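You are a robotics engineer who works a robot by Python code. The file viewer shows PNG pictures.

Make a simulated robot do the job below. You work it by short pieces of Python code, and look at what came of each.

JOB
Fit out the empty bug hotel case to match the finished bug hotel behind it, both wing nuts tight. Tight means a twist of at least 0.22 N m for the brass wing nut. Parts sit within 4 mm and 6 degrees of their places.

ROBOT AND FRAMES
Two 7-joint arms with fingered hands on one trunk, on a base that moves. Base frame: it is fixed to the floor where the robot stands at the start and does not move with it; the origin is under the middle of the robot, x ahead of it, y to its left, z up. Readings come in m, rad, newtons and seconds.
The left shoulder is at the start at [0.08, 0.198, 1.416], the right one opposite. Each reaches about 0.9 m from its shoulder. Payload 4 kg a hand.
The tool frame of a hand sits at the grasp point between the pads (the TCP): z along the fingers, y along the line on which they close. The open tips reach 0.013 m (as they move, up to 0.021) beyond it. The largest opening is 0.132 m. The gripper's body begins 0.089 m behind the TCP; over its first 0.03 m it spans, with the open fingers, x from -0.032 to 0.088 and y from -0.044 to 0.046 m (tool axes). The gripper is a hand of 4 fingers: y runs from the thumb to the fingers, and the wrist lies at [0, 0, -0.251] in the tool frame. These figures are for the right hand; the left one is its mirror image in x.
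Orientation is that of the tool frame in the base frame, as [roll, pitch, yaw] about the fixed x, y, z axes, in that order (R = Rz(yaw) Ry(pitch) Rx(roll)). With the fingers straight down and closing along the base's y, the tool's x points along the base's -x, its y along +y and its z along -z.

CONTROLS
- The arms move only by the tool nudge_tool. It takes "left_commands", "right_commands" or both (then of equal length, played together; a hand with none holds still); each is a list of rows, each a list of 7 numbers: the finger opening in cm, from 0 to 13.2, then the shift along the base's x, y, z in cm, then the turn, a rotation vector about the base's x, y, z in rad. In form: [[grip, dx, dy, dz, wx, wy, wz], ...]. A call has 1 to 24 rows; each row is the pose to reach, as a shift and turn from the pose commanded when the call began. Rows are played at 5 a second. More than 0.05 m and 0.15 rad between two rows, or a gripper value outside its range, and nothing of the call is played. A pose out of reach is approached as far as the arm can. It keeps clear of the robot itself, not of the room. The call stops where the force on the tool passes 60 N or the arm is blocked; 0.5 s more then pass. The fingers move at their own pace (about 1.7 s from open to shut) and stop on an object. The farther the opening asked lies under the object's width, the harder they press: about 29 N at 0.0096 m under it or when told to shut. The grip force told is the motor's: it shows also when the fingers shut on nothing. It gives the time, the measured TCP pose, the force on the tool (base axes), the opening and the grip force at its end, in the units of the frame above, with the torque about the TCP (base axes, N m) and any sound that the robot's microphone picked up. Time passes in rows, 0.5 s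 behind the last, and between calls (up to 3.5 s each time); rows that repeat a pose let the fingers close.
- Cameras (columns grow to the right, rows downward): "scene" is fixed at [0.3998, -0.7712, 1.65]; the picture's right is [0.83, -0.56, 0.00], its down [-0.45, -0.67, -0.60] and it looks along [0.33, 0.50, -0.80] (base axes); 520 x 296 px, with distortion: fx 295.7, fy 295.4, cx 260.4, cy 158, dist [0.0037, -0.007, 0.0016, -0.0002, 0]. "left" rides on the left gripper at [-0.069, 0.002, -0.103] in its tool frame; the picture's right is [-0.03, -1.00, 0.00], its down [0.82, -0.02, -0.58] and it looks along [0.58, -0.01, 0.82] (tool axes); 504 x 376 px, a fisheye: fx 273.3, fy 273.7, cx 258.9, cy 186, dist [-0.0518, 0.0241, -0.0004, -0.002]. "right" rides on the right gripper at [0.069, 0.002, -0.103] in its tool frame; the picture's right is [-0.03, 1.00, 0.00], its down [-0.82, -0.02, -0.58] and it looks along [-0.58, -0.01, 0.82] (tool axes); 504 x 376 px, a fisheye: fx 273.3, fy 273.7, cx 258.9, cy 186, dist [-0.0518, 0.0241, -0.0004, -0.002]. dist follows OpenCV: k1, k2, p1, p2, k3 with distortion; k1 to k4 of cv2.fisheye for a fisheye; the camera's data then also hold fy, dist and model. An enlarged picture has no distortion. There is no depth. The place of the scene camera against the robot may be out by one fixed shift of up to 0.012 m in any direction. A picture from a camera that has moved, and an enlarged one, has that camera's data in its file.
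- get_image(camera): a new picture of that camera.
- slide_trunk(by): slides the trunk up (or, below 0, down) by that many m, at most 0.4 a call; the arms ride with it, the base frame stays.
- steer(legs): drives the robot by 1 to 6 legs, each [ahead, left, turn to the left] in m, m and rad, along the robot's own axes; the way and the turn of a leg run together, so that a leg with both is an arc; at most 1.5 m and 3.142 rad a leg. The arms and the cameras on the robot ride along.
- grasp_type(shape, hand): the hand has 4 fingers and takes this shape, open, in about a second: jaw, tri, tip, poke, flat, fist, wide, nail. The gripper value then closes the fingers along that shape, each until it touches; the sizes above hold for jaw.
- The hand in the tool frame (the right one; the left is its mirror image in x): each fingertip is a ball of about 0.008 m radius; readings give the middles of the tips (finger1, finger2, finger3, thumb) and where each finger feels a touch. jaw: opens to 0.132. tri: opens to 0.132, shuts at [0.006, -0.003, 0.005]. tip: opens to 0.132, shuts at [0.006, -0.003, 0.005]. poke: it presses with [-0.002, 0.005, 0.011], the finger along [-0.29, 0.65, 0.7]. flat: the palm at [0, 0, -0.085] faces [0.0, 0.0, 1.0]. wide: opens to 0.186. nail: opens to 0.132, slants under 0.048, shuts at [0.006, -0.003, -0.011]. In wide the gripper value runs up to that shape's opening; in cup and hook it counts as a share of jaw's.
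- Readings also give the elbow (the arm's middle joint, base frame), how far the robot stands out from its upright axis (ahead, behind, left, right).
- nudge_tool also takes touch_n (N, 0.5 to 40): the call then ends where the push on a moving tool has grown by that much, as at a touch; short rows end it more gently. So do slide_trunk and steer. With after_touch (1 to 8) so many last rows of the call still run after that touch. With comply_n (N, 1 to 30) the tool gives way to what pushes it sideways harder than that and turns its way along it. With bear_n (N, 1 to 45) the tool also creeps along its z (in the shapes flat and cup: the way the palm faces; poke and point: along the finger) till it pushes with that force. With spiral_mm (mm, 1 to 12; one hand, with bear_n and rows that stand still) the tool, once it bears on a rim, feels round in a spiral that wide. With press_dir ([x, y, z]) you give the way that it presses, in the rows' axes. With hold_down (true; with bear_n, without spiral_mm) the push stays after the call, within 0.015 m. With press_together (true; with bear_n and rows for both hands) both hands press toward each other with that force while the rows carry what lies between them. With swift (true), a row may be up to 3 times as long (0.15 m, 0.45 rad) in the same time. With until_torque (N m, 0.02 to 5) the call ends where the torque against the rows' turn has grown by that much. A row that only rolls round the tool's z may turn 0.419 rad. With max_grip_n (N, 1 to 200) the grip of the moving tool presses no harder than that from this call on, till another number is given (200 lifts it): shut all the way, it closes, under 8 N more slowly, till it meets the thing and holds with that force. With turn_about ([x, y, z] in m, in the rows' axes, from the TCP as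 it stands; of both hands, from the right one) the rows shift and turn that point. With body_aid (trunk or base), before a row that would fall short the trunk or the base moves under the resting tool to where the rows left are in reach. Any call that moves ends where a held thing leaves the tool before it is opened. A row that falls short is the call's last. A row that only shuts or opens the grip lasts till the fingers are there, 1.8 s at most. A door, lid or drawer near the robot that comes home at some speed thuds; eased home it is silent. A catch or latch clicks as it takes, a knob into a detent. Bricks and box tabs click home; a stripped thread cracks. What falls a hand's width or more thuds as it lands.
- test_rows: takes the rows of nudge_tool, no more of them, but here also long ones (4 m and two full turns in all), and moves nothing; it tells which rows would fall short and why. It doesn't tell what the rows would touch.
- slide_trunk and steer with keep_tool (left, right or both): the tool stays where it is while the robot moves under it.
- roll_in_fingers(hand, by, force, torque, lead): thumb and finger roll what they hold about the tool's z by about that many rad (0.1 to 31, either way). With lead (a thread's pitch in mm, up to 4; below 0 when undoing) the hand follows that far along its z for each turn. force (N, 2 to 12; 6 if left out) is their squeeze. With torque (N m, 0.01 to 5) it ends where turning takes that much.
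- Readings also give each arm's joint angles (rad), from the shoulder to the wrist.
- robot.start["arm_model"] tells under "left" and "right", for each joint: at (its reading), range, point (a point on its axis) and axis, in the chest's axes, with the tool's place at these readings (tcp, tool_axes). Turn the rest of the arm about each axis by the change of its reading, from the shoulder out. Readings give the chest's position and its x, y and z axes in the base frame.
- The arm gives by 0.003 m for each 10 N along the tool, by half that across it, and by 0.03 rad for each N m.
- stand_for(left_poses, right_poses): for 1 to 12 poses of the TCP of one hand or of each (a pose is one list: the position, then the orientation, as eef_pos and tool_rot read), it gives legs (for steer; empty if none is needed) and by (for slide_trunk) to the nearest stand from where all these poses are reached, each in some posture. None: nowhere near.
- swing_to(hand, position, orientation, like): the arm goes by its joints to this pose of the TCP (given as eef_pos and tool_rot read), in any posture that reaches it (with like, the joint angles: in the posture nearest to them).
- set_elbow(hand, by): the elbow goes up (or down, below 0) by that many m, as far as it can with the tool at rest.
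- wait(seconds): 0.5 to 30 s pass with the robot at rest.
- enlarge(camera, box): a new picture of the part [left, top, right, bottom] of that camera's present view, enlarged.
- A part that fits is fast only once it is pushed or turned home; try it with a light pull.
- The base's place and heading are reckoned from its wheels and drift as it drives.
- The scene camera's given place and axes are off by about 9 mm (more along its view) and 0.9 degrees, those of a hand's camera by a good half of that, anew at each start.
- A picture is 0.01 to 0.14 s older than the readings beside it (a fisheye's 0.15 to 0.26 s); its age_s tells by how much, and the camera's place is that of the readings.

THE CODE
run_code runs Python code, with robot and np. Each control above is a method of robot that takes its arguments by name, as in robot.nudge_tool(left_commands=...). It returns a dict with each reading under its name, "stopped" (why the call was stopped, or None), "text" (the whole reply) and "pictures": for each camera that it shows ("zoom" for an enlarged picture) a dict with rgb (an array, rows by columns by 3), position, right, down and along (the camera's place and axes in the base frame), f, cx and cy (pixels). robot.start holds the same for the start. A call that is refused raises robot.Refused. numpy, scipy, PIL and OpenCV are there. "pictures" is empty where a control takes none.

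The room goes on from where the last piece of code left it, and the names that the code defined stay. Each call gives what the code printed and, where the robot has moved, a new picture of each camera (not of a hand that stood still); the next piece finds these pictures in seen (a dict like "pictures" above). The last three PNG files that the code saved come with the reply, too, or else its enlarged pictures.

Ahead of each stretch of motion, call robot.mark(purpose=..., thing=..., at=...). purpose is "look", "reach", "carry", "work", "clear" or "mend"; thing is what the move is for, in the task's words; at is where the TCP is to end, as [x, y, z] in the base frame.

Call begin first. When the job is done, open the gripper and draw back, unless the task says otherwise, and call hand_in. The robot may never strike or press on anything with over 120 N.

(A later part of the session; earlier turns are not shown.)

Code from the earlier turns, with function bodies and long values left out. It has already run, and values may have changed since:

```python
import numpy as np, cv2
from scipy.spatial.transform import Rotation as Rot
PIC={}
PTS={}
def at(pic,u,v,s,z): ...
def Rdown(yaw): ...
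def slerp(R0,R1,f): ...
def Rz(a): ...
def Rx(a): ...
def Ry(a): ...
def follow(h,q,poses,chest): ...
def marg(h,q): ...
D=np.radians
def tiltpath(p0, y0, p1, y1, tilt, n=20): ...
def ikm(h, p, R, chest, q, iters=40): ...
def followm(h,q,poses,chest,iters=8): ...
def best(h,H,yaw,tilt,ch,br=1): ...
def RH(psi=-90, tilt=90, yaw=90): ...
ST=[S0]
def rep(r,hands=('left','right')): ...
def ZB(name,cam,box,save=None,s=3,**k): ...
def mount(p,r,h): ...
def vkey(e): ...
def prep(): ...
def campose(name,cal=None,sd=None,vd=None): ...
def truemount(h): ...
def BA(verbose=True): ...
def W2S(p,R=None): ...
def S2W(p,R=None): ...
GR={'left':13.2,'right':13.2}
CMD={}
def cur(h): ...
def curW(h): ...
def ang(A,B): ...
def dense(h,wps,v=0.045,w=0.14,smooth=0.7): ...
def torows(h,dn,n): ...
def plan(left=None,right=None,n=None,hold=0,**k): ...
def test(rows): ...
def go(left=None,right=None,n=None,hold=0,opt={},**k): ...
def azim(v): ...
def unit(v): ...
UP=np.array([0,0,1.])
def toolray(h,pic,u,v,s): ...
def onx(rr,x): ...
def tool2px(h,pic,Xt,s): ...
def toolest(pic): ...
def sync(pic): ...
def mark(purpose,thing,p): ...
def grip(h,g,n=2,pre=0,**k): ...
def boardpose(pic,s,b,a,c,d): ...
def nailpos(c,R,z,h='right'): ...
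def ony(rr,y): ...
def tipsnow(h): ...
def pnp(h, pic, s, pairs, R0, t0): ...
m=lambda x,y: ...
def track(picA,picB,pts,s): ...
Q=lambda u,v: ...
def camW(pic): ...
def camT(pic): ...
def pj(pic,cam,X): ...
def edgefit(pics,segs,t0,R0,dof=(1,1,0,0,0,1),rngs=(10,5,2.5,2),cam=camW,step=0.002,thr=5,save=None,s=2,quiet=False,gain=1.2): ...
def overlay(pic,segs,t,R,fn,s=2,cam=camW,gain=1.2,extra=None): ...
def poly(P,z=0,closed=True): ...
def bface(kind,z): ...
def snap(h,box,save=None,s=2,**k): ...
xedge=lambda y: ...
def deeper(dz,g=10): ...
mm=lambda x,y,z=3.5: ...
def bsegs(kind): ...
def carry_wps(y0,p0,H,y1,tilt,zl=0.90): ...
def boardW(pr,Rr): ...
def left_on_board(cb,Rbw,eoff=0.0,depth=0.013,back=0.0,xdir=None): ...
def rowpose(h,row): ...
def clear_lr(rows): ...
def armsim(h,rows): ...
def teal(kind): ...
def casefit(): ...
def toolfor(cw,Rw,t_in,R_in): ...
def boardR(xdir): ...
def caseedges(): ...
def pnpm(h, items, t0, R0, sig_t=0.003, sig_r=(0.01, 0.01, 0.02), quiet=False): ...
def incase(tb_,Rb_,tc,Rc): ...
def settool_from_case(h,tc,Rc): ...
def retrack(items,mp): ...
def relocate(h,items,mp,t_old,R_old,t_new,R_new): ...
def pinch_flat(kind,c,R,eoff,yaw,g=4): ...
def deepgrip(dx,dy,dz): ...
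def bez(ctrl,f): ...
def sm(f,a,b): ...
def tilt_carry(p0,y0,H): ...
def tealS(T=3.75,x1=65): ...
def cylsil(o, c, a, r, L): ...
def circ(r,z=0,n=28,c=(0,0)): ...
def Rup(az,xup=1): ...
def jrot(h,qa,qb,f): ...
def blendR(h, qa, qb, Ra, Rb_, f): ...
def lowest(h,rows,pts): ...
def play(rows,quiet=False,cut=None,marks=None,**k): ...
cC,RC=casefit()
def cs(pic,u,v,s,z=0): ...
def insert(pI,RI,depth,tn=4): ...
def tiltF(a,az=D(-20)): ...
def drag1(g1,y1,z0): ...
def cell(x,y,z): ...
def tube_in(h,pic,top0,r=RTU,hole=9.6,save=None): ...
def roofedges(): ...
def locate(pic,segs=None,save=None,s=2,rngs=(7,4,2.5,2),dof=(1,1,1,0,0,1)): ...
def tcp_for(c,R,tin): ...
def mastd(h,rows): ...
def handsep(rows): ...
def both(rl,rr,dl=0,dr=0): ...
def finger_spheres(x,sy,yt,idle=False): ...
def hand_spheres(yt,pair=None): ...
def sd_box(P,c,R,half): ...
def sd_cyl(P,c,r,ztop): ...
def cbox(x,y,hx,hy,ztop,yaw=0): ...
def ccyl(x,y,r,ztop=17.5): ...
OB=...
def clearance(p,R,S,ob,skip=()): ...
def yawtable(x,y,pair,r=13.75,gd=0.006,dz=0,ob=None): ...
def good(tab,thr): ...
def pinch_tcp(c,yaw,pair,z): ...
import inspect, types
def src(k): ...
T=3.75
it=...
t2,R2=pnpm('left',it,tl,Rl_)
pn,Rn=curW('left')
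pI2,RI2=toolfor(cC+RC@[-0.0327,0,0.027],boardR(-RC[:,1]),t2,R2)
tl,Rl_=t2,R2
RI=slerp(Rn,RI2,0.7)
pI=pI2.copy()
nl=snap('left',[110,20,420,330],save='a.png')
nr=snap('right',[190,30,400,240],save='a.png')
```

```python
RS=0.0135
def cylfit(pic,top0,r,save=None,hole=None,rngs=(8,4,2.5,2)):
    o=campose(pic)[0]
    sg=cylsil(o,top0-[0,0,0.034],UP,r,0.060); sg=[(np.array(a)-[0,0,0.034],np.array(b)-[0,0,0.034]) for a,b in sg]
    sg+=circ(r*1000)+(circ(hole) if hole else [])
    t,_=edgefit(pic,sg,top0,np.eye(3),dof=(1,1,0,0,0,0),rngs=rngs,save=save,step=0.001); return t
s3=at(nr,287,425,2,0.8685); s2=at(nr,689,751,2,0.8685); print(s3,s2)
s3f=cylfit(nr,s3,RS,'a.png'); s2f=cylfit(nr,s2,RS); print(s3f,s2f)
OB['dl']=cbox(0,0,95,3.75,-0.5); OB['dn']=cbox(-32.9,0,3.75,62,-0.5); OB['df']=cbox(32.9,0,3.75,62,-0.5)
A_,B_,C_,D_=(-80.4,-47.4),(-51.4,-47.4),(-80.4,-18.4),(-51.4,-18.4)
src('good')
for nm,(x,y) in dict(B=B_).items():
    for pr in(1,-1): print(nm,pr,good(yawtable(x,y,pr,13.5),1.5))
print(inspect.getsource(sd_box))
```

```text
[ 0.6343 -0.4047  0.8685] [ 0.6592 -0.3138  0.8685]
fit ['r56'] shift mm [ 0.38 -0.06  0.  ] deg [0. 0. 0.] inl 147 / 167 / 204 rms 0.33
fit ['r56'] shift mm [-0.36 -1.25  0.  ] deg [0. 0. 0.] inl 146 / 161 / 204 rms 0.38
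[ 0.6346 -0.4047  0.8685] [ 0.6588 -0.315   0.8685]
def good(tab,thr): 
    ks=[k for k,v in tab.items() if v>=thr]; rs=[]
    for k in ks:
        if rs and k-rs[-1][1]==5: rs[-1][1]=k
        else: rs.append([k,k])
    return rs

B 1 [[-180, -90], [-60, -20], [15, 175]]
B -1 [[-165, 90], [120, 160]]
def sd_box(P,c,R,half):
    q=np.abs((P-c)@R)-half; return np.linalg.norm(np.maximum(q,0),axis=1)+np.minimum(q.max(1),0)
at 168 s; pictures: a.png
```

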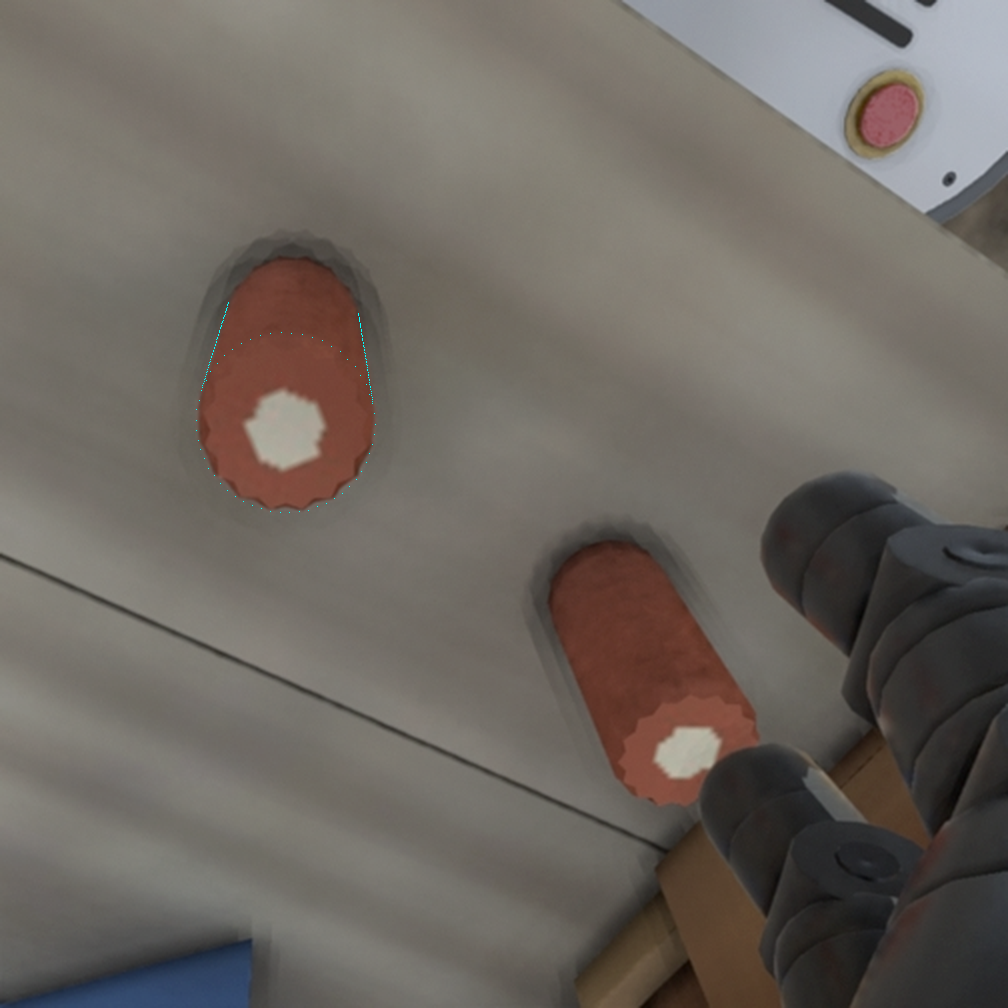

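```python
sync(nr); keepR=CMD['right']
PTS['stick3']=s3f; PTS['stick2']=np.array([0.659,-0.3145,0.8685]); PTS['stick1']=np.array([0.686,-0.002,0.8685])
pG,RG=pinch_tcp(s3f,D(25),1,0.8675)
mark('reach','red stick',pG)
r=robot.grasp_type(shape='jaw',hand='right'); ST[0]=r; GR['right']=13.2; rep(r,['right'])
pl,Rl=curW('left')
phL,RhL=pinch_tcp(PTS['stick1'],D(88),1,0.915)
rl=plan(left=[(pl,Rl,2.2,0.001)],smooth=0)['left']
rl=[[2.2,0,0,0,0,0,0]]*2+plan(left=[(pl+[0,0,0.0001],Rl,2.2),(pl+[0,0,0.03],Rl,2.2,0.015),(pl+[0,0.005,0.075],Rl,2.4,0.03),(phL+[0,-0.04,0.012],RhL,3.5),(phL,RhL,4.5,0.03)],smooth=0.5)['left']
for x in rl: x[0]=max(x[0],2.2)
pr,Rr=curW('right')
rr=plan(right=[(pG+[0,0,0.03],RG,4.5,0.004),(pG+[0,0,0.014],RG,3.6,0.008),(pG,RG,3.6,0.006)],smooth=0.4)['right']
rows=both(rl,rr); print(len(rl),len(rr)); print(np.round(np.array(rows['left']),2)); print(np.round(np.array(rows['right']),2)); print(test(rows)); print(handsep(rows))
```

```text
sync right est-meas [-0.5 -0.5 -0.3] [ 0.03 -0.    0.  ]
t 168.4 stopped: None
right [ 0.6563 -0.3982  0.9202] rpy [ 179.9    0.3 -154.9] F [0.4, 0.4, -0.8] T [-0.01, -0.01, 0.04] w 0.1314 gf 0.0 q [ 0.   -0.48  0.34  2.09  2.14  2.52  0.13]
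['stops so far: 1']
11 11
[[ 2.2   0.    0.    0.    0.    0.    0.  ]
 [ 2.2   0.    0.    0.    0.    0.    0.  ]
 [ 2.2  -0.    0.    0.52  0.   -0.   -0.  ]
 [ 2.2  -0.    0.    1.79  0.   -0.   -0.  ]
 [ 2.23 -0.    0.08  3.52  0.   -0.   -0.  ]
 [ 2.35 -0.01  0.47  5.97  0.   -0.    0.  ]
 [ 2.64 -0.09  2.61  7.45  0.   -0.    0.01]
 [ 3.11 -0.26  6.56  7.68  0.   -0.    0.03]
 [ 3.64 -0.38 10.25  7.53  0.   -0.    0.04]
 [ 4.23 -0.41 12.89  6.91  0.01 -0.    0.04]
 [ 4.5  -0.41 13.98  6.58  0.01 -0.    0.04]]
[[12.39 -0.01  0.01 -0.21 -0.    0.    0.  ]
 [10.87 -0.03  0.02 -0.6  -0.    0.    0.  ]
 [ 9.32 -0.05  0.03 -0.99 -0.    0.    0.  ]
 [ 7.78 -0.07  0.05 -1.39 -0.    0.    0.  ]
 [ 6.24 -0.09  0.06 -1.78 -0.    0.    0.  ]
 [ 4.8  -0.11  0.07 -2.21 -0.    0.    0.  ]
 [ 4.11 -0.11  0.08 -2.91 -0.    0.    0.  ]
 [ 3.71 -0.11  0.08 -3.69 -0.    0.    0.  ]
 [ 3.6  -0.11  0.08 -4.33 -0.    0.    0.  ]
 [ 3.6  -0.11  0.08 -4.91 -0.    0.    0.  ]
 [ 3.6  -0.11  0.08 -5.23 -0.    0.    0.  ]]
every row is in reach
left fingertips at the last pose, as now bent (base frame): [[0.68, 0.033, 0.91], [0.68, -0.003, 0.91], [0.698, -0.004, 0.91], [0.698, 0.032, 0.91]]
right fingertips at the last pose, as now bent (base frame): [[0.607, -0.339, 0.862], [0.64, -0.323, 0.862], [0.703, -0.457, 0.862], [0.67, -0.473, 0.862]]
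[277, 277, 277, 276, 277, 280, 301, 340, 377, 403, 414]
at 168 s; pictures: scene, right
```

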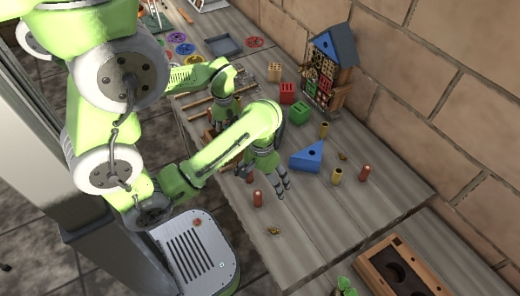

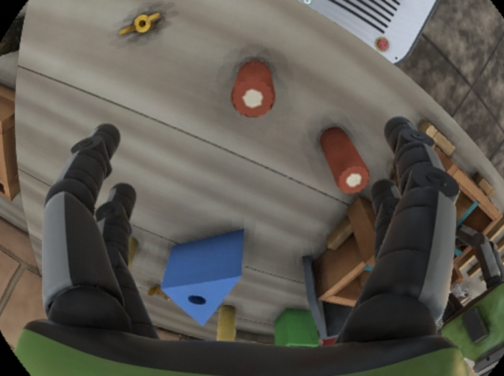

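```python
r=play(rows)
nr=snap('right',[150,30,370,250],save='a.png'); nl=snap('left',[150,30,370,250],save='b.png')
print(toolest(nr)[0],pG); tipsnow('right')
```

```text
left meas-cmd mm [-1.3  1.6 -2.3] deg [-0.12 -0.15  0.31]
right meas-cmd mm [-1.2 -0.5 -0.4] deg [-0.26  0.07 -0.  ]
t 171.5 stopped: None
left [0.6883 0.0169 0.9127] rpy [-179.9   -0.1  -91.6] F [0.3, 0.2, 0.2] T [0.0, 0.0, 0.0] w 0.0447 gf 0.1 q [ 0.08 -0.78  1.03  1.51  2.36  2.21 -0.89]
right [ 0.6536 -0.3984  0.8671] rpy [-179.8   -0.2 -154.9] F [0.6, 0.0, -0.1] T [-0.04, -0.03, 0.01] w 0.0357 gf 0.0 q [-0.01 -0.43  0.19  2.03  2.34  2.24  0.34]
["left joints allow a turn about the tool's z of: [2.269, -4.014]", "right joints allow a turn about the tool's z of: [2.618, -3.316]", 'stops so far: 1']
[ 0.6495 -0.3976  0.8677] [ 0.651  -0.3971  0.8675]
at 172 s; pictures: scene, right, left, a.png, b.png
```

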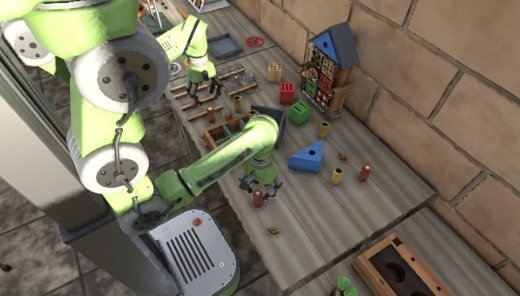

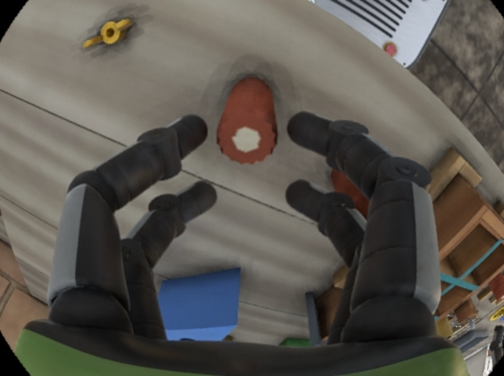

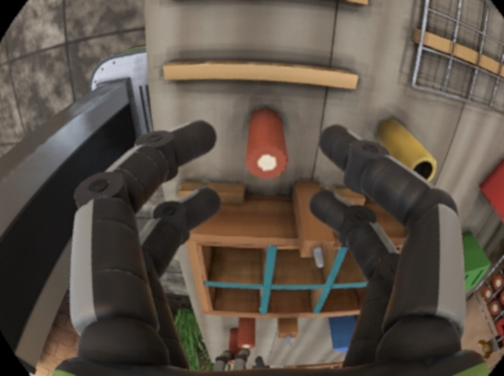

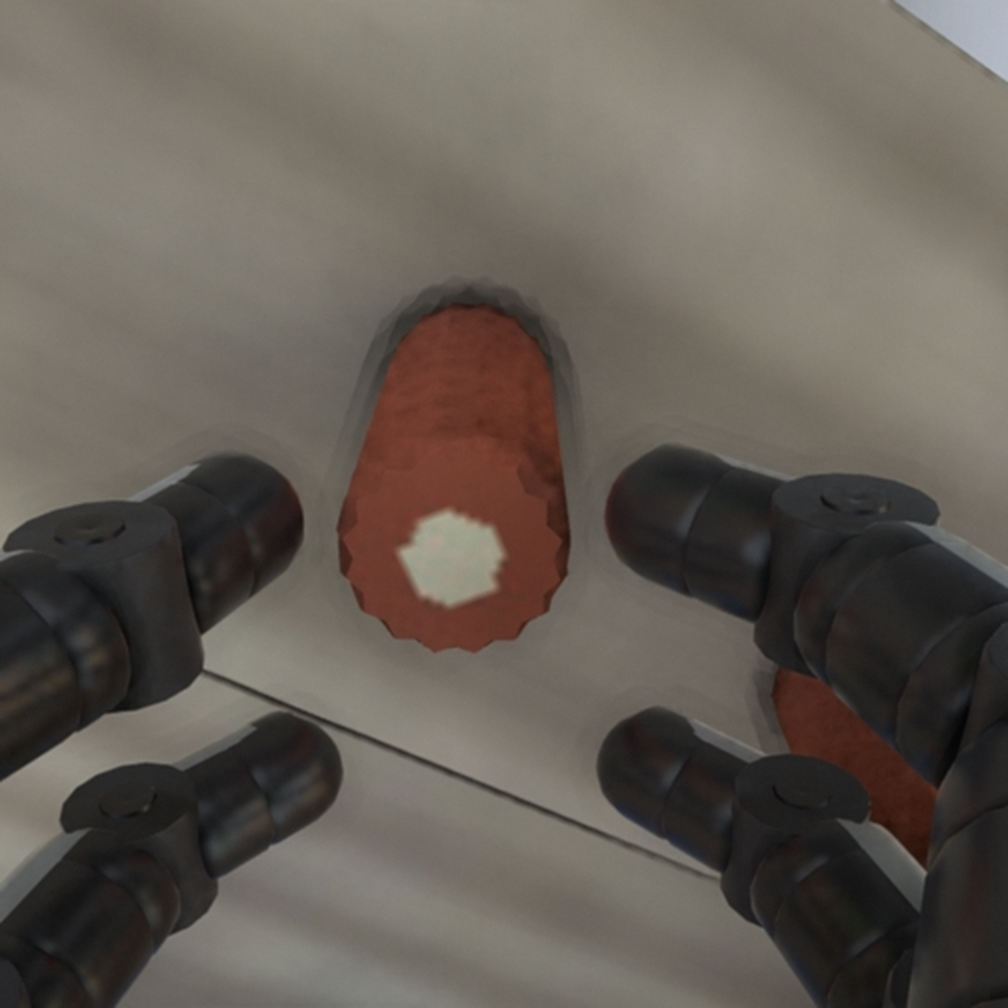

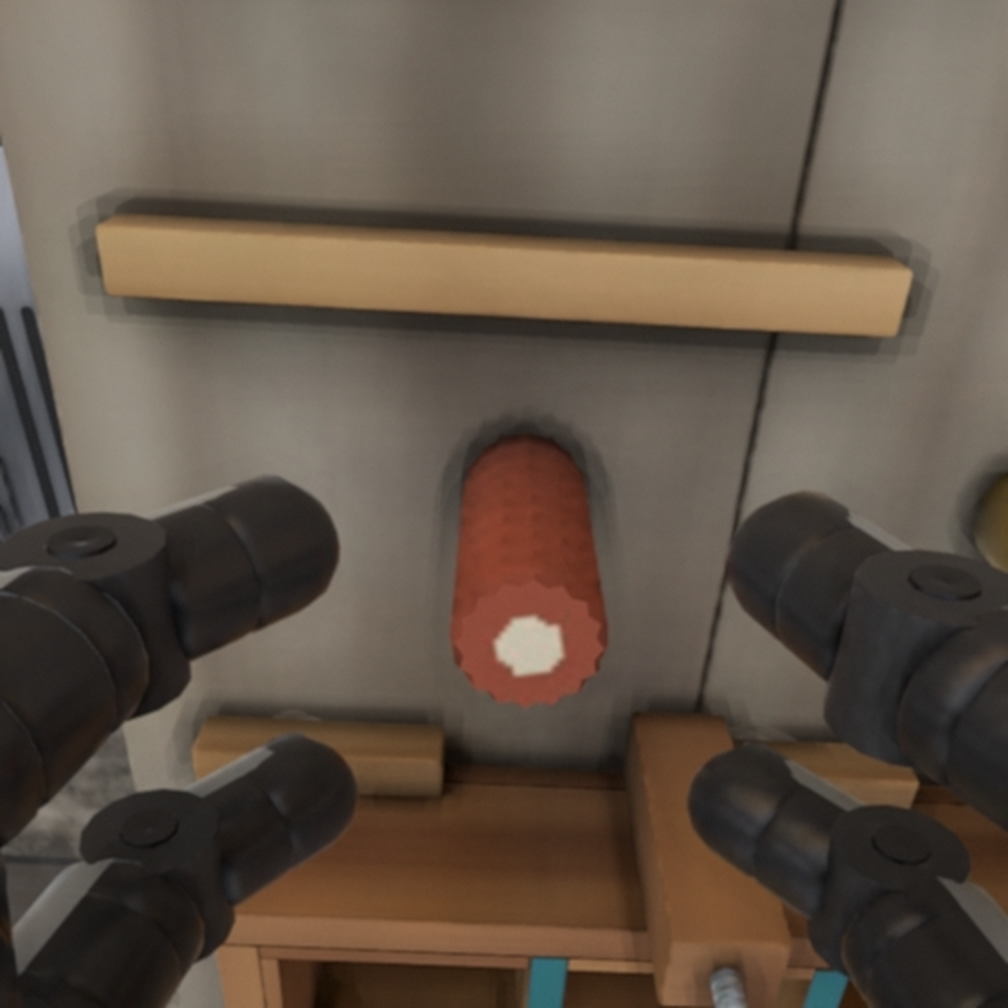

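```python
RS=0.0133
def inhand(pic,t0,r,save=None,dof=(1,1,0,0,0,0),hole=None,R0=np.eye(3),rngs=(8,4,2.5,2),quiet=False):
    h=PIC[pic]['cam']; o=truemount(h)[0]; t=np.array(t0,float); R=R0
    for k in range(2):
        ol=R.T@(o-t); sg=cylsil(ol,np.array([0,0,0.036]),UP,r,0.058); sg=[(np.array(a)+[0,0,0.036],np.array(b)+[0,0,0.036]) for a,b in sg]
        sg+=circ(r*1000)+(circ(hole) if hole else [])
        t,R=edgefit(pic,sg,t,R,dof=dof,rngs=rngs if k==0 else (2.5,2),cam=camT,save=save if k else None,step=0.001,quiet=quiet or k==0)
    return t,R
def ontool(pic,u,v,z,s=2):
    o,d=toolray(PIC[pic]['cam'],pic,u,v,s); return o+d*(z-o[2])/d[2]
t0=ontool(nr,453,553,-0.001); print(t0)
print(inhand(nr,t0,RS,'a.png'))
print(inhand(nr,t0,RS,dof=(1,1,1,0,0,0)))
print(ST[0]['right_fingertips'])
print(locate(nl))
s1=at(nl,529,645,2,0.8685); print(s1, toolest(nl)[0]); s1=cylfit(nl,s1,RS,'b.png'); print(s1)
```

```text
[ 0.0168 -0.0004 -0.001 ]
fit ['r57'] shift mm [-0.02 -0.    0.  ] deg [0. 0. 0.] inl 143 / 159 / 172 rms 0.32
(array([ 0.0172, -0.0003, -0.001 ]), array([[1., 0., 0.],
       [0., 1., 0.],
       [0., 0., 1.]]))
fit ['r57'] shift mm [ 0.   -0.   -0.02] deg [0. 0. 0.] inl 142 / 155 / 172 rms 0.28
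(array([ 0.0173, -0.0003, -0.0006]), array([[1., 0., 0.],
       [0., 1., 0.],
       [0., 0., 1.]]))
[[0.0187, 0.0249, 0.0051], [-0.0173, 0.0264, 0.0046], [-0.0179, -0.0266, 0.0043], [0.018, -0.0259, 0.0051]]
fit ['l58'] shift mm [ 3.6  10.81  8.69] deg [0.   0.   0.05] inl 102 / 105 / 892 rms 0.19
(array([0.6822, 0.0067, 0.9042]), array([[-0.0321, -0.9995,  0.003 ],
       [-0.9995,  0.0321, -0.0015],
       [ 0.0014, -0.003 , -1.    ]]))
[ 0.687  -0.0006  0.8685] [0.6857 0.0174 0.9129]
fit ['l58'] shift mm [-0.07  0.88  0.  ] deg [0. 0. 0.] inl 142 / 156 / 176 rms 0.32
[0.6869 0.0003 0.8685]
at 172 s; pictures: a.png, b.png
```

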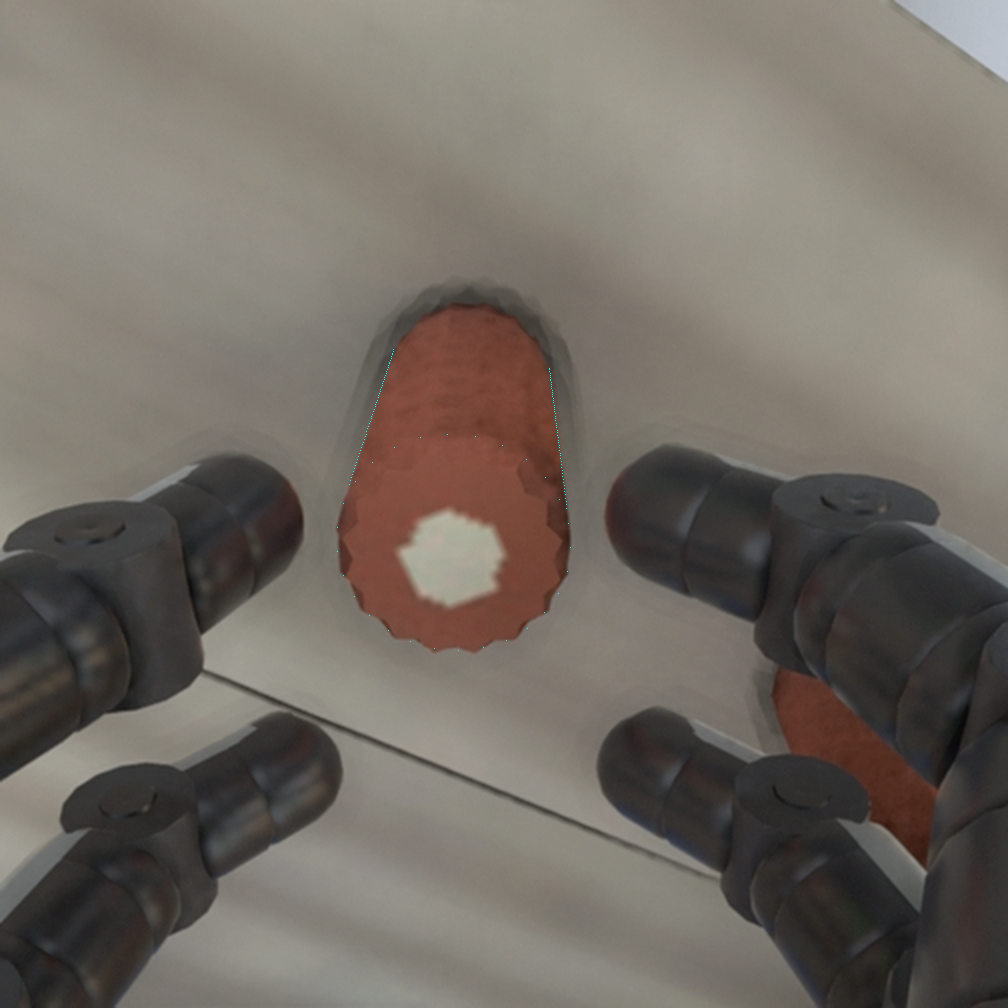

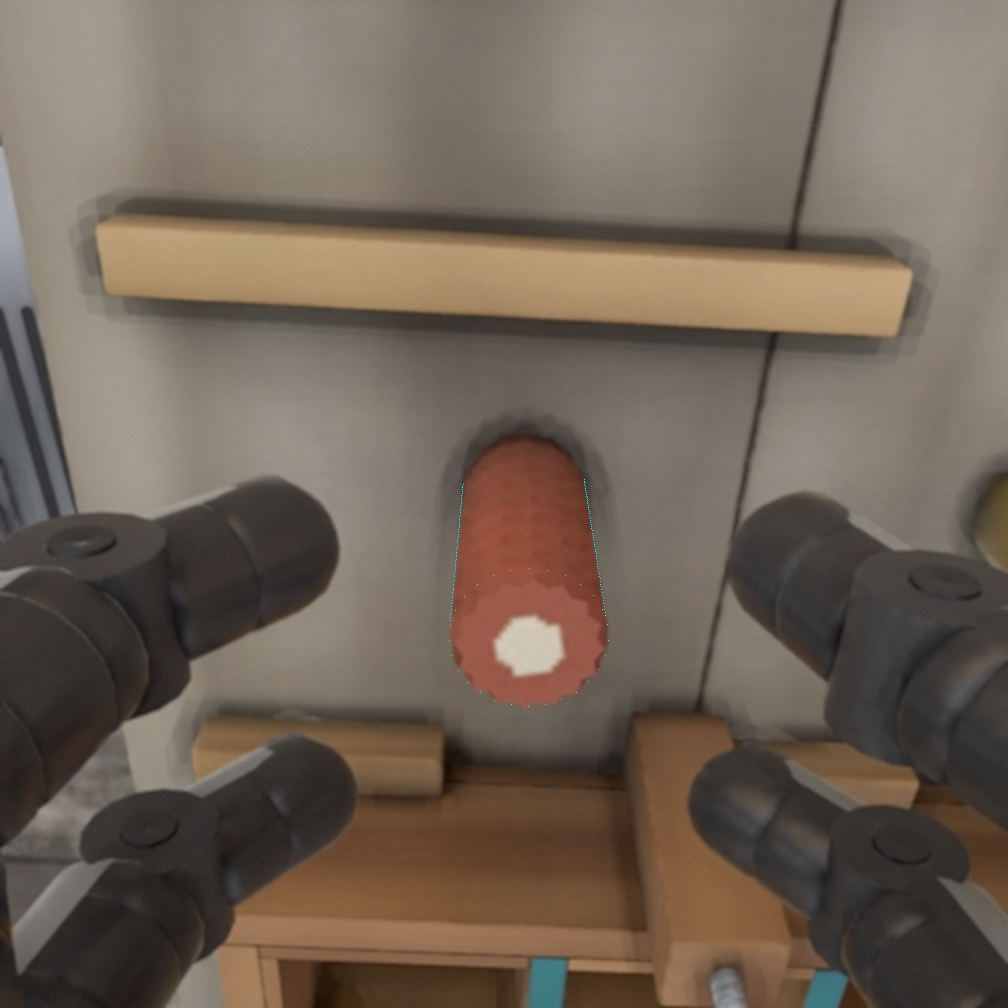

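```python
sync(nl)
s1=np.array([0.687,-0.0004,0.8685]); PTS['stick1']=s1
pr,Rr=curW('right'); pr2=pr+Rr@[-0.001,0,0]
tinR=np.array([0.018,0,-0.0008])
RB=Rdown(D(25)); pB=cell(*B_,0.8581+0.005+0.068)-RB@tinR
print(pB)
mark('reach','red stick',pr2)
r=play({'right':[[1.0]+list((W2S(pr2,Rr)[0]-cur('right')[0])*100)+[0,0,0]]*4},max_grip_n=9)
print(r['right_fingertips'],r['right_touch'])
pr,Rr=curW('right')
pGL,RGL=pinch_tcp(s1,D(88),1,0.8675)
rr=plan(right=[(pr+[0,0,0.01],Rr,1.0,0.008),(pr+[0,0,0.07],Rr,1.0,0.025),(pr+[0.004,0.03,0.088],Rr,1.0,0.03),(pB+[-0.003,-0.03,0.022],RB,1.0,0.035),(pB,RB,1.0,0.015)],smooth=0.6)['right']
rl=plan(left=[(pGL+[0,0,0.015],RGL,3.6,0.008),(pGL,RGL,3.6,0.006)],smooth=0.4)['left']
rows=both(rl,rr,dl=3); print(len(rows['left']),test(rows),min(handsep(rows)),mastd('right',rows['right']))
```

```text
sync left est-meas [ 0.3 -0.2  0.2] [ 0.03 -0.03 -0.1 ]
[ 0.6831 -0.1944  0.9303]
right meas-cmd mm [-2.7  0.5 -0.9] deg [-0.26  0.07 -0.  ]
t 172.9 stopped: None
right [ 0.653  -0.397   0.8666] rpy [-179.8   -0.2 -154.9] F [0.1, 0.8, -0.9] T [0.0, 0.01, -0.01] w 0.0205 gf 8.9 q [-0.01 -0.43  0.19  2.02  2.34  2.24  0.34]
["right joints allow a turn about the tool's z of: [2.618, -3.316]", 'stops so far: 1']
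[[0.0178, 0.019, 0.0055], [-0.0186, 0.0072, 0.0002], [-0.018, -0.0071, 0.0011], [0.0174, -0.0172, 0.0045]] [[0.0187, 0.0143, 0.005], None, None, [0.0186, -0.0124, 0.0052]]
13 every row is in reach
left fingertips at the last pose, as now bent (base frame): [[0.662, 0.034, 0.864], [0.661, -0.002, 0.864], [0.722, -0.004, 0.863], [0.722, 0.032, 0.864]]
right fingertips at the last pose, as now bent (base frame): [[0.662, -0.186, 0.925], [0.7, -0.181, 0.929], [0.706, -0.194, 0.929], [0.678, -0.219, 0.925]] 212 0.077
at 173 s; pictures: scene, right
```

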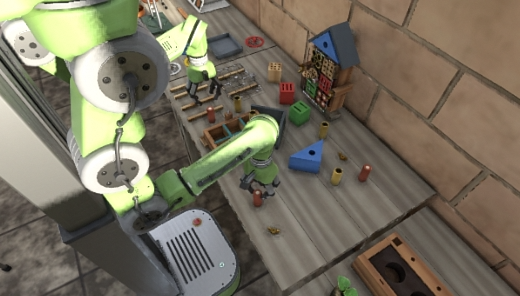

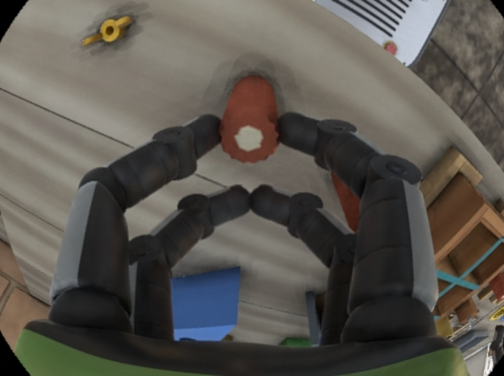

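```python
def mastl(h,rows):
    ch=ST[0]['chest position']; return [round(float(np.hypot(max(0,P_[3][0]-(ch[0]-0.038)),max(0,abs(P_[3][1]-ch[1])-0.136))),3) for q,P_ in armsim(h,rows)]
print(mastl('right',rows['right']), ST[0]['right_elbow'], ST[0]['chest position'])
print([np.round(P_[3],3) for q,P_ in armsim('right',rows['right'])])
```

```text
[0.077, 0.077, 0.08, 0.084, 0.091, 0.102, 0.114, 0.125, 0.137, 0.146, 0.151, 0.153, 0.154] [0.3462, -0.4016, 1.0869] [0.3423, -0.2017, 1.4128]
[array([ 0.35 , -0.399,  1.088]), array([ 0.352, -0.399,  1.088]), array([ 0.355, -0.399,  1.09 ]), array([ 0.361, -0.399,  1.093]), array([ 0.368, -0.402,  1.097]), array([ 0.379, -0.406,  1.098]), array([ 0.394, -0.407,  1.096]), array([ 0.411, -0.403,  1.096]), array([ 0.43 , -0.393,  1.094]), array([ 0.443, -0.383,  1.092]), array([ 0.449, -0.378,  1.089]), array([ 0.453, -0.374,  1.087]), array([ 0.455, -0.372,  1.086])]
at 173 s; pictures: none, as the robot has not moved
```

```python
mark('carry','red stick',pB-[0,0,0.055]); r=play(rows)
nr=snap('right',[100,10,410,320],save='a.png'); nl=snap('left',[150,90,370,310],save='b.png')
print(locate(nr,save='c.png'))
```

```text
left meas-cmd mm [ 1.4 -2.1  2.7] deg [-0.11  0.1  -0.32]
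right meas-cmd mm [-0.5  0.5 -1.3] deg [-0.11  0.01 -0.  ]
t 176.0 stopped: None
left [0.692  0.0148 0.8702] rpy [179.9  -0.1 -92.2] F [1.3, 0.6, -0.1] T [0.02, 0.0, -0.02] w 0.0363 gf 0.0 q [ 0.07 -0.7   0.9   1.46  2.45  2.05 -0.8 ]
right [ 0.686  -0.1947  0.929 ] rpy [-179.9   -0.1 -154.9] F [-0.1, 0.0, -1.0] T [-0.02, 0.02, 0.01] w 0.0205 gf 9.5 q [-0.66 -0.1   0.23  1.88  2.    2.69  0.66]
["left joints allow a turn about the tool's z of: [2.269, -3.84]", "right joints allow a turn about the tool's z of: [2.443, -4.014]", 'stops so far: 1']
fit ['r59'] shift mm [-2.47  1.68  1.88] deg [0.   0.   0.05] inl 547 / 675 / 892 rms 0.41
(array([ 0.6852, -0.1949,  0.9274]), array([[-0.9068, -0.4217,  0.0001],
       [-0.4217,  0.9068, -0.0021],
       [ 0.0008, -0.0019, -1.    ]]))
at 176 s; pictures: scene, right, left, a.png, b.png, c.png
```

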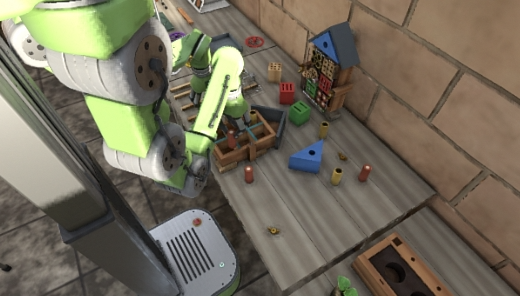

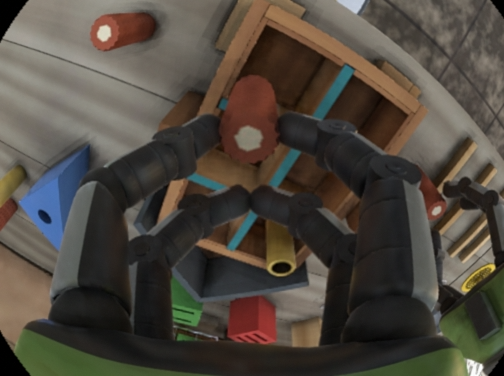

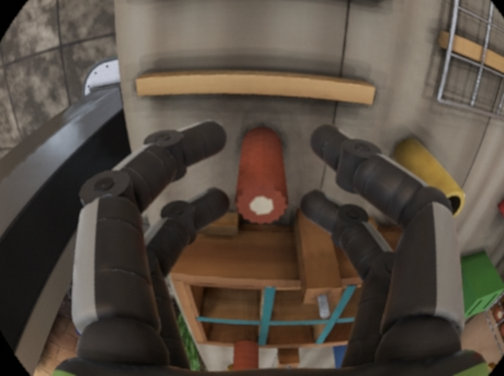

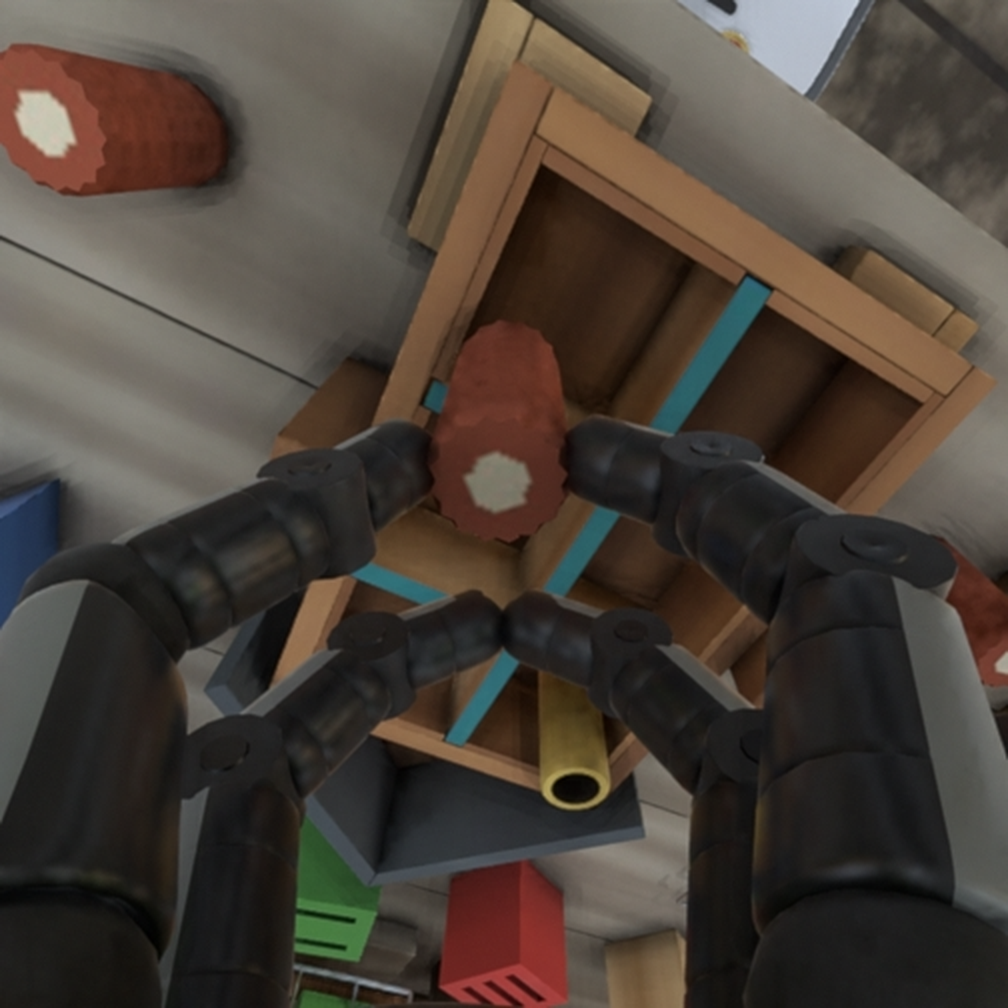

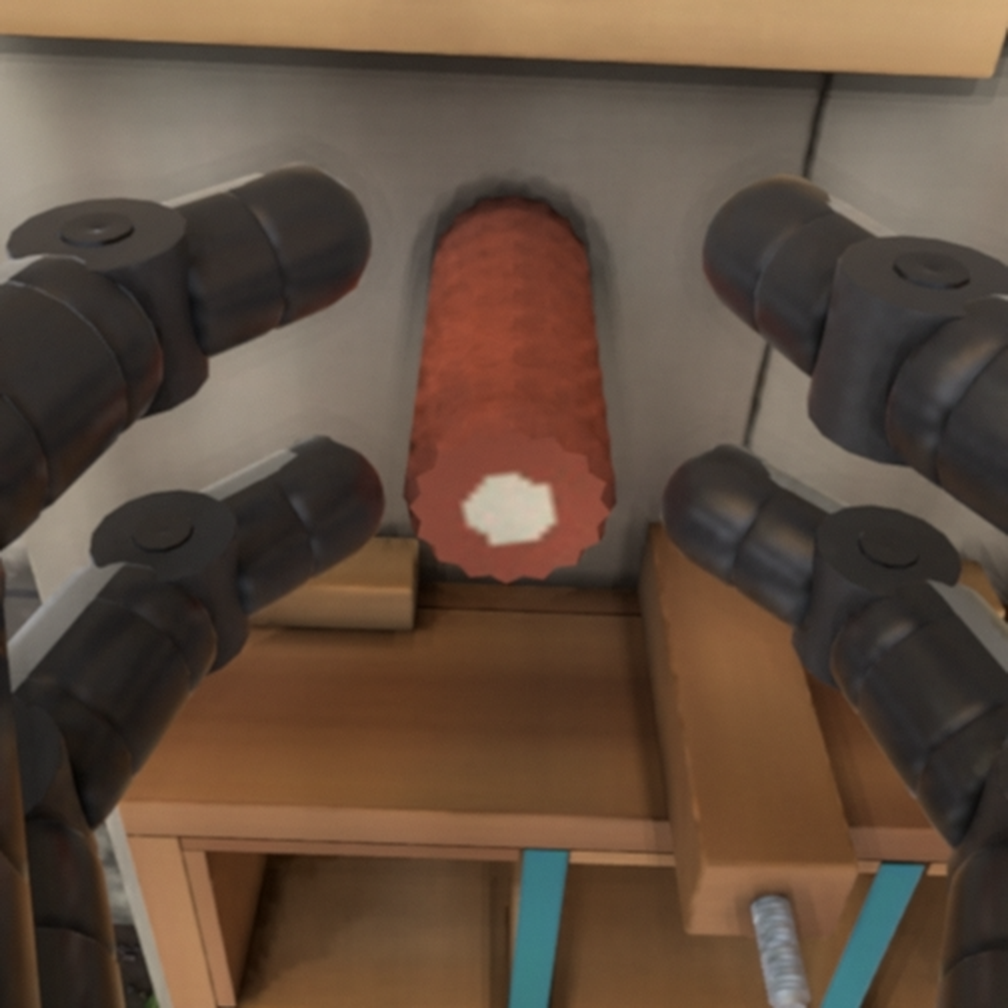

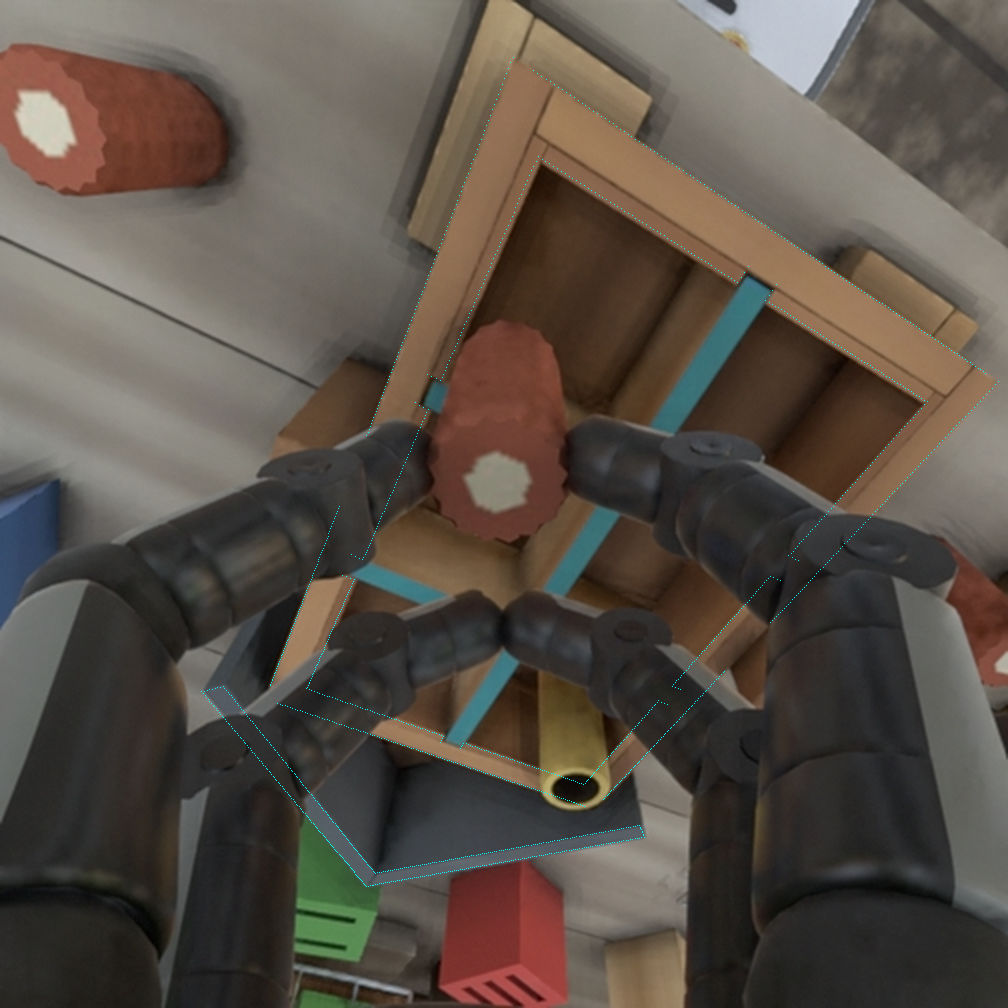

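```python
def cylmodel(o,r,rt,hole=None,L=0.068):
    # cylinder frame: origin top centre, +z down along the body; o = camera in this frame
    sg=cylsil(o,np.array([0,0,L/2]),UP,r,L-0.012); sg=[(np.array(a)+[0,0,L/2],np.array(b)+[0,0,L/2]) for a,b in sg]
    a0=np.arctan2(o[1],o[0]); ts=a0+np.linspace(-1.1,1.1,13); pts=np.c_[r*np.cos(ts),r*np.sin(ts),ts*0+L]; sg+=list(zip(pts[:-1],pts[1:]))
    sg+=circ(rt*1000)+(circ(hole) if hole else [])
    return sg
def inhand(pic,t0,kind,save=None,dof=(1,1,0,1,1,0),R0=np.eye(3),rngs=(6,4,2.5,2),quiet=False):
    h=PIC[pic]['cam']; o=truemount(h)[0]; t=np.array(t0,float); R=R0
    r,rt,hole=dict(stick=(0.0133,0.0127,None),tube=(0.01375,0.01375,9.6))[kind]
    for k in range(2):
        t,R=edgefit(pic,cylmodel(R.T@(o-t),r,rt,hole),t,R,dof=dof,rngs=rngs if k==0 else (2.5,2),cam=camT,save=save if k else None,step=0.001,quiet=quiet or k==0)
    if not quiet: print('top',np.round(t*1000,1),'bottom',np.round((t+R[:,2]*0.068)*1000,1))
    return t,R
t0=ontool(nr,498,481,-0.0005); print(t0)
tS,RSt=inhand(nr,t0,'stick','a.png')
t0=ontool(nl,509,508,0.0015); print(t0)
tL,_=inhand(nl,t0,'stick','b.png',dof=(1,1,1,0,0,0))
print(ST[0]['left_fingertips'])
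```

```text
[ 0.0167  0.0005 -0.0005]
fit ['r59'] shift mm [ 0.01 -0.01  0.  ] deg [-0.   -0.04  0.  ] inl 105 / 137 / 192 rms 0.35
top [16.8  0.1 -0.5] bottom [16.9  0.1 67.5]
[0.0169 0.0017 0.0015]
fit ['l60'] shift mm [-0.01 -0.   -0.04] deg [0. 0. 0.] inl 135 / 154 / 192 rms 0.33
top [16.1  1.7  1.4] bottom [16.1  1.7 69.4]
[[-0.0183, 0.0266, 0.0048], [0.0179, 0.0252, 0.0056], [0.0176, -0.0253, 0.0042], [-0.0186, -0.0258, 0.0044]]
at 176 s; pictures: a.png, b.png
```

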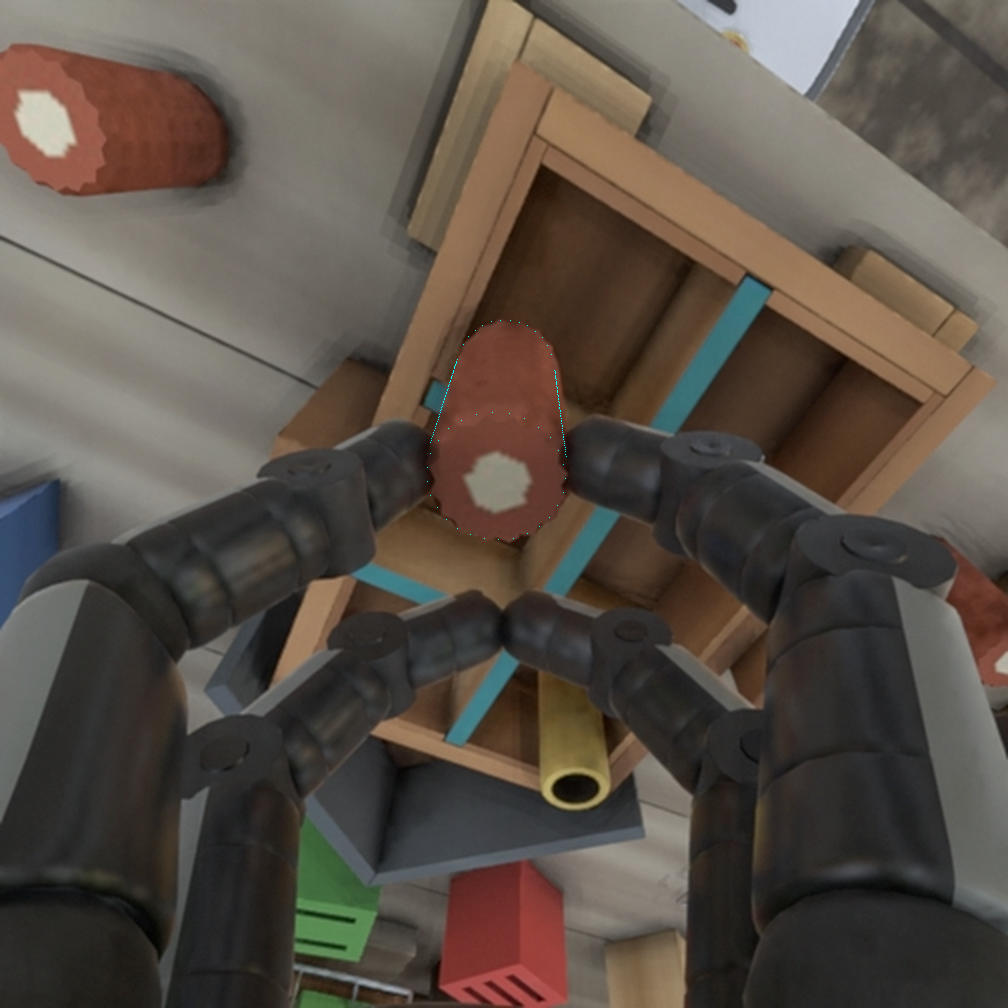

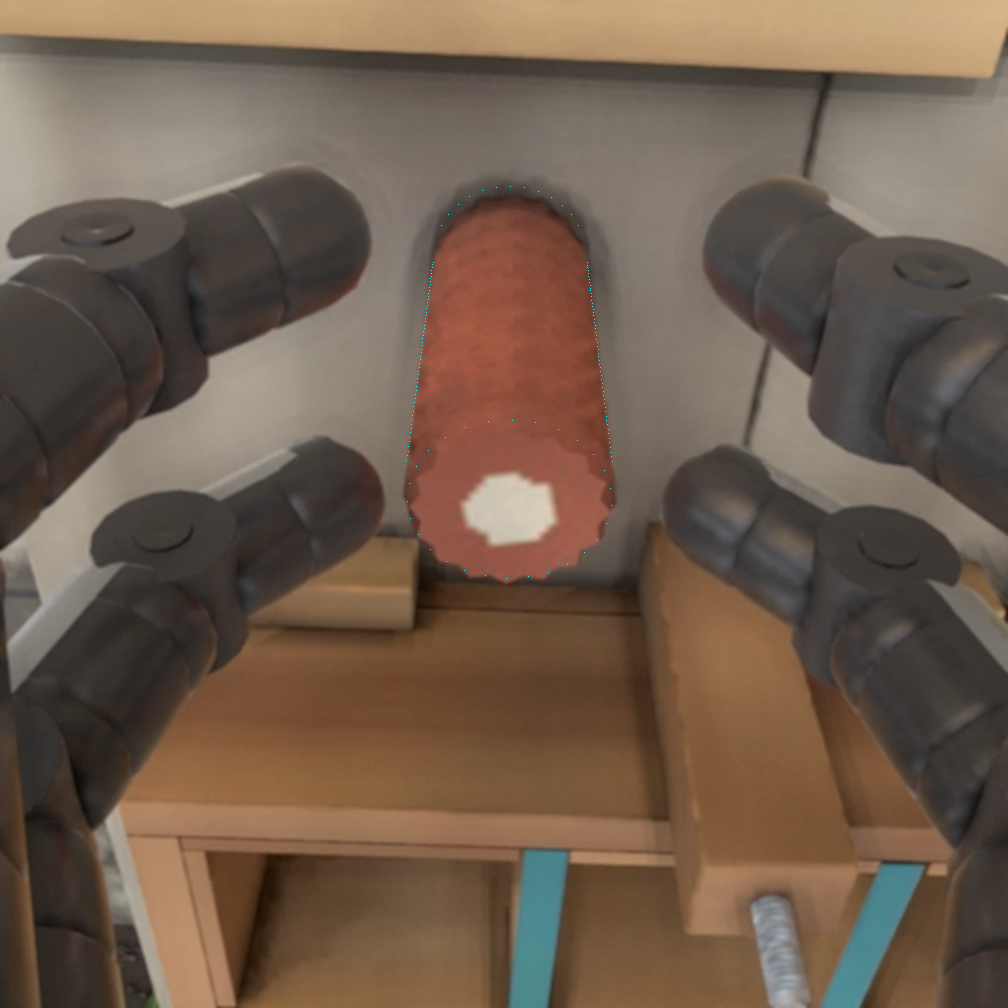

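```python
FZ=0.8581-0.0505
def place(h,e,f,t,R,tn=2.5,ztop=0.8581,over=0.004,L=0.068,keepR=False):
    pn,Rn=curW(h); ax=Rn@R[:,2]; rv=np.cross(ax,-UP); Rt=Rn if keepR else Rot.from_rotvec(rv).as_matrix()@Rn
    b=t+R[:,2]*L; bw=pn+Rn@b; print('bottom now',np.round(RC.T@(bw-cC)*1000,1),'tilt deg',np.round(np.degrees(rv),2))
    f_=lambda xy,z: cell(xy[0],xy[1],z)-Rt@b
    z0=max(min(bw[2]-0.001,ztop+0.003),ztop+0.0015)
    wp=[(f_(e,z0),Rt,None,0.002),(f_(e,ztop-0.004),Rt,None,0.003)]
    if ztop>0.86: wp+=[(f_(e,0.8581+0.003),Rt,None,0.005),(f_(e,0.8581-0.004),Rt,None,0.004)]
    wp+=[(f_(f,FZ+0.005),Rt,None,0.005),(f_(f,FZ-over),Rt,None,0.003)]
    r=go(**{h:wp},smooth=0,opt=dict(touch_n=tn)); return r
mark('carry','red stick',cell(*B_,0.875)-RB@tS)
r=place('right',(-52,-46.8),(-50.8,-47.9),tS,RSt)
nr=snap('right',[100,10,410,320],save='a.png'); pn,Rn=locate(nr); tS,RSt=inhand(nr,tS,'stick'); print(np.round(RC.T@(pn+Rn@tS-cC)*1000,1))
```

```text
bottom now [-48.4 -47.2   1.8] tilt deg [ 0.15 -0.03  0.  ]
right meas-cmd mm [-2.6  0.5  3.2] deg [-0.02  0.1   0.06]
t 179.5 stopped: None
right [ 0.6835 -0.1959  0.8743] rpy [ 180.    -0.1 -154.9] F [-0.4, 0.0, 0.3] T [0.04, 0.06, 0.02] w 0.0205 gf 9.0 q [-0.66 -0.06  0.06  1.84  2.28  2.34  0.93]
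["right joints allow a turn about the tool's z of: [2.094, -4.014]", 'stops so far: 1']
fit ['r61'] shift mm [-1.44 -0.59  1.62] deg [ 0.    0.   -0.04] inl 404 / 463 / 892 rms 0.42
fit ['r61'] shift mm [-0.12 -0.03  0.  ] deg [-0.07 -0.03  0.  ] inl 98 / 135 / 192 rms 0.36
top [17.2  0.7 -0.5] bottom [15.3  1.5 67.5]
[-52.8 -46.2  15.1]
at 179 s; pictures: scene, right, a.png
```

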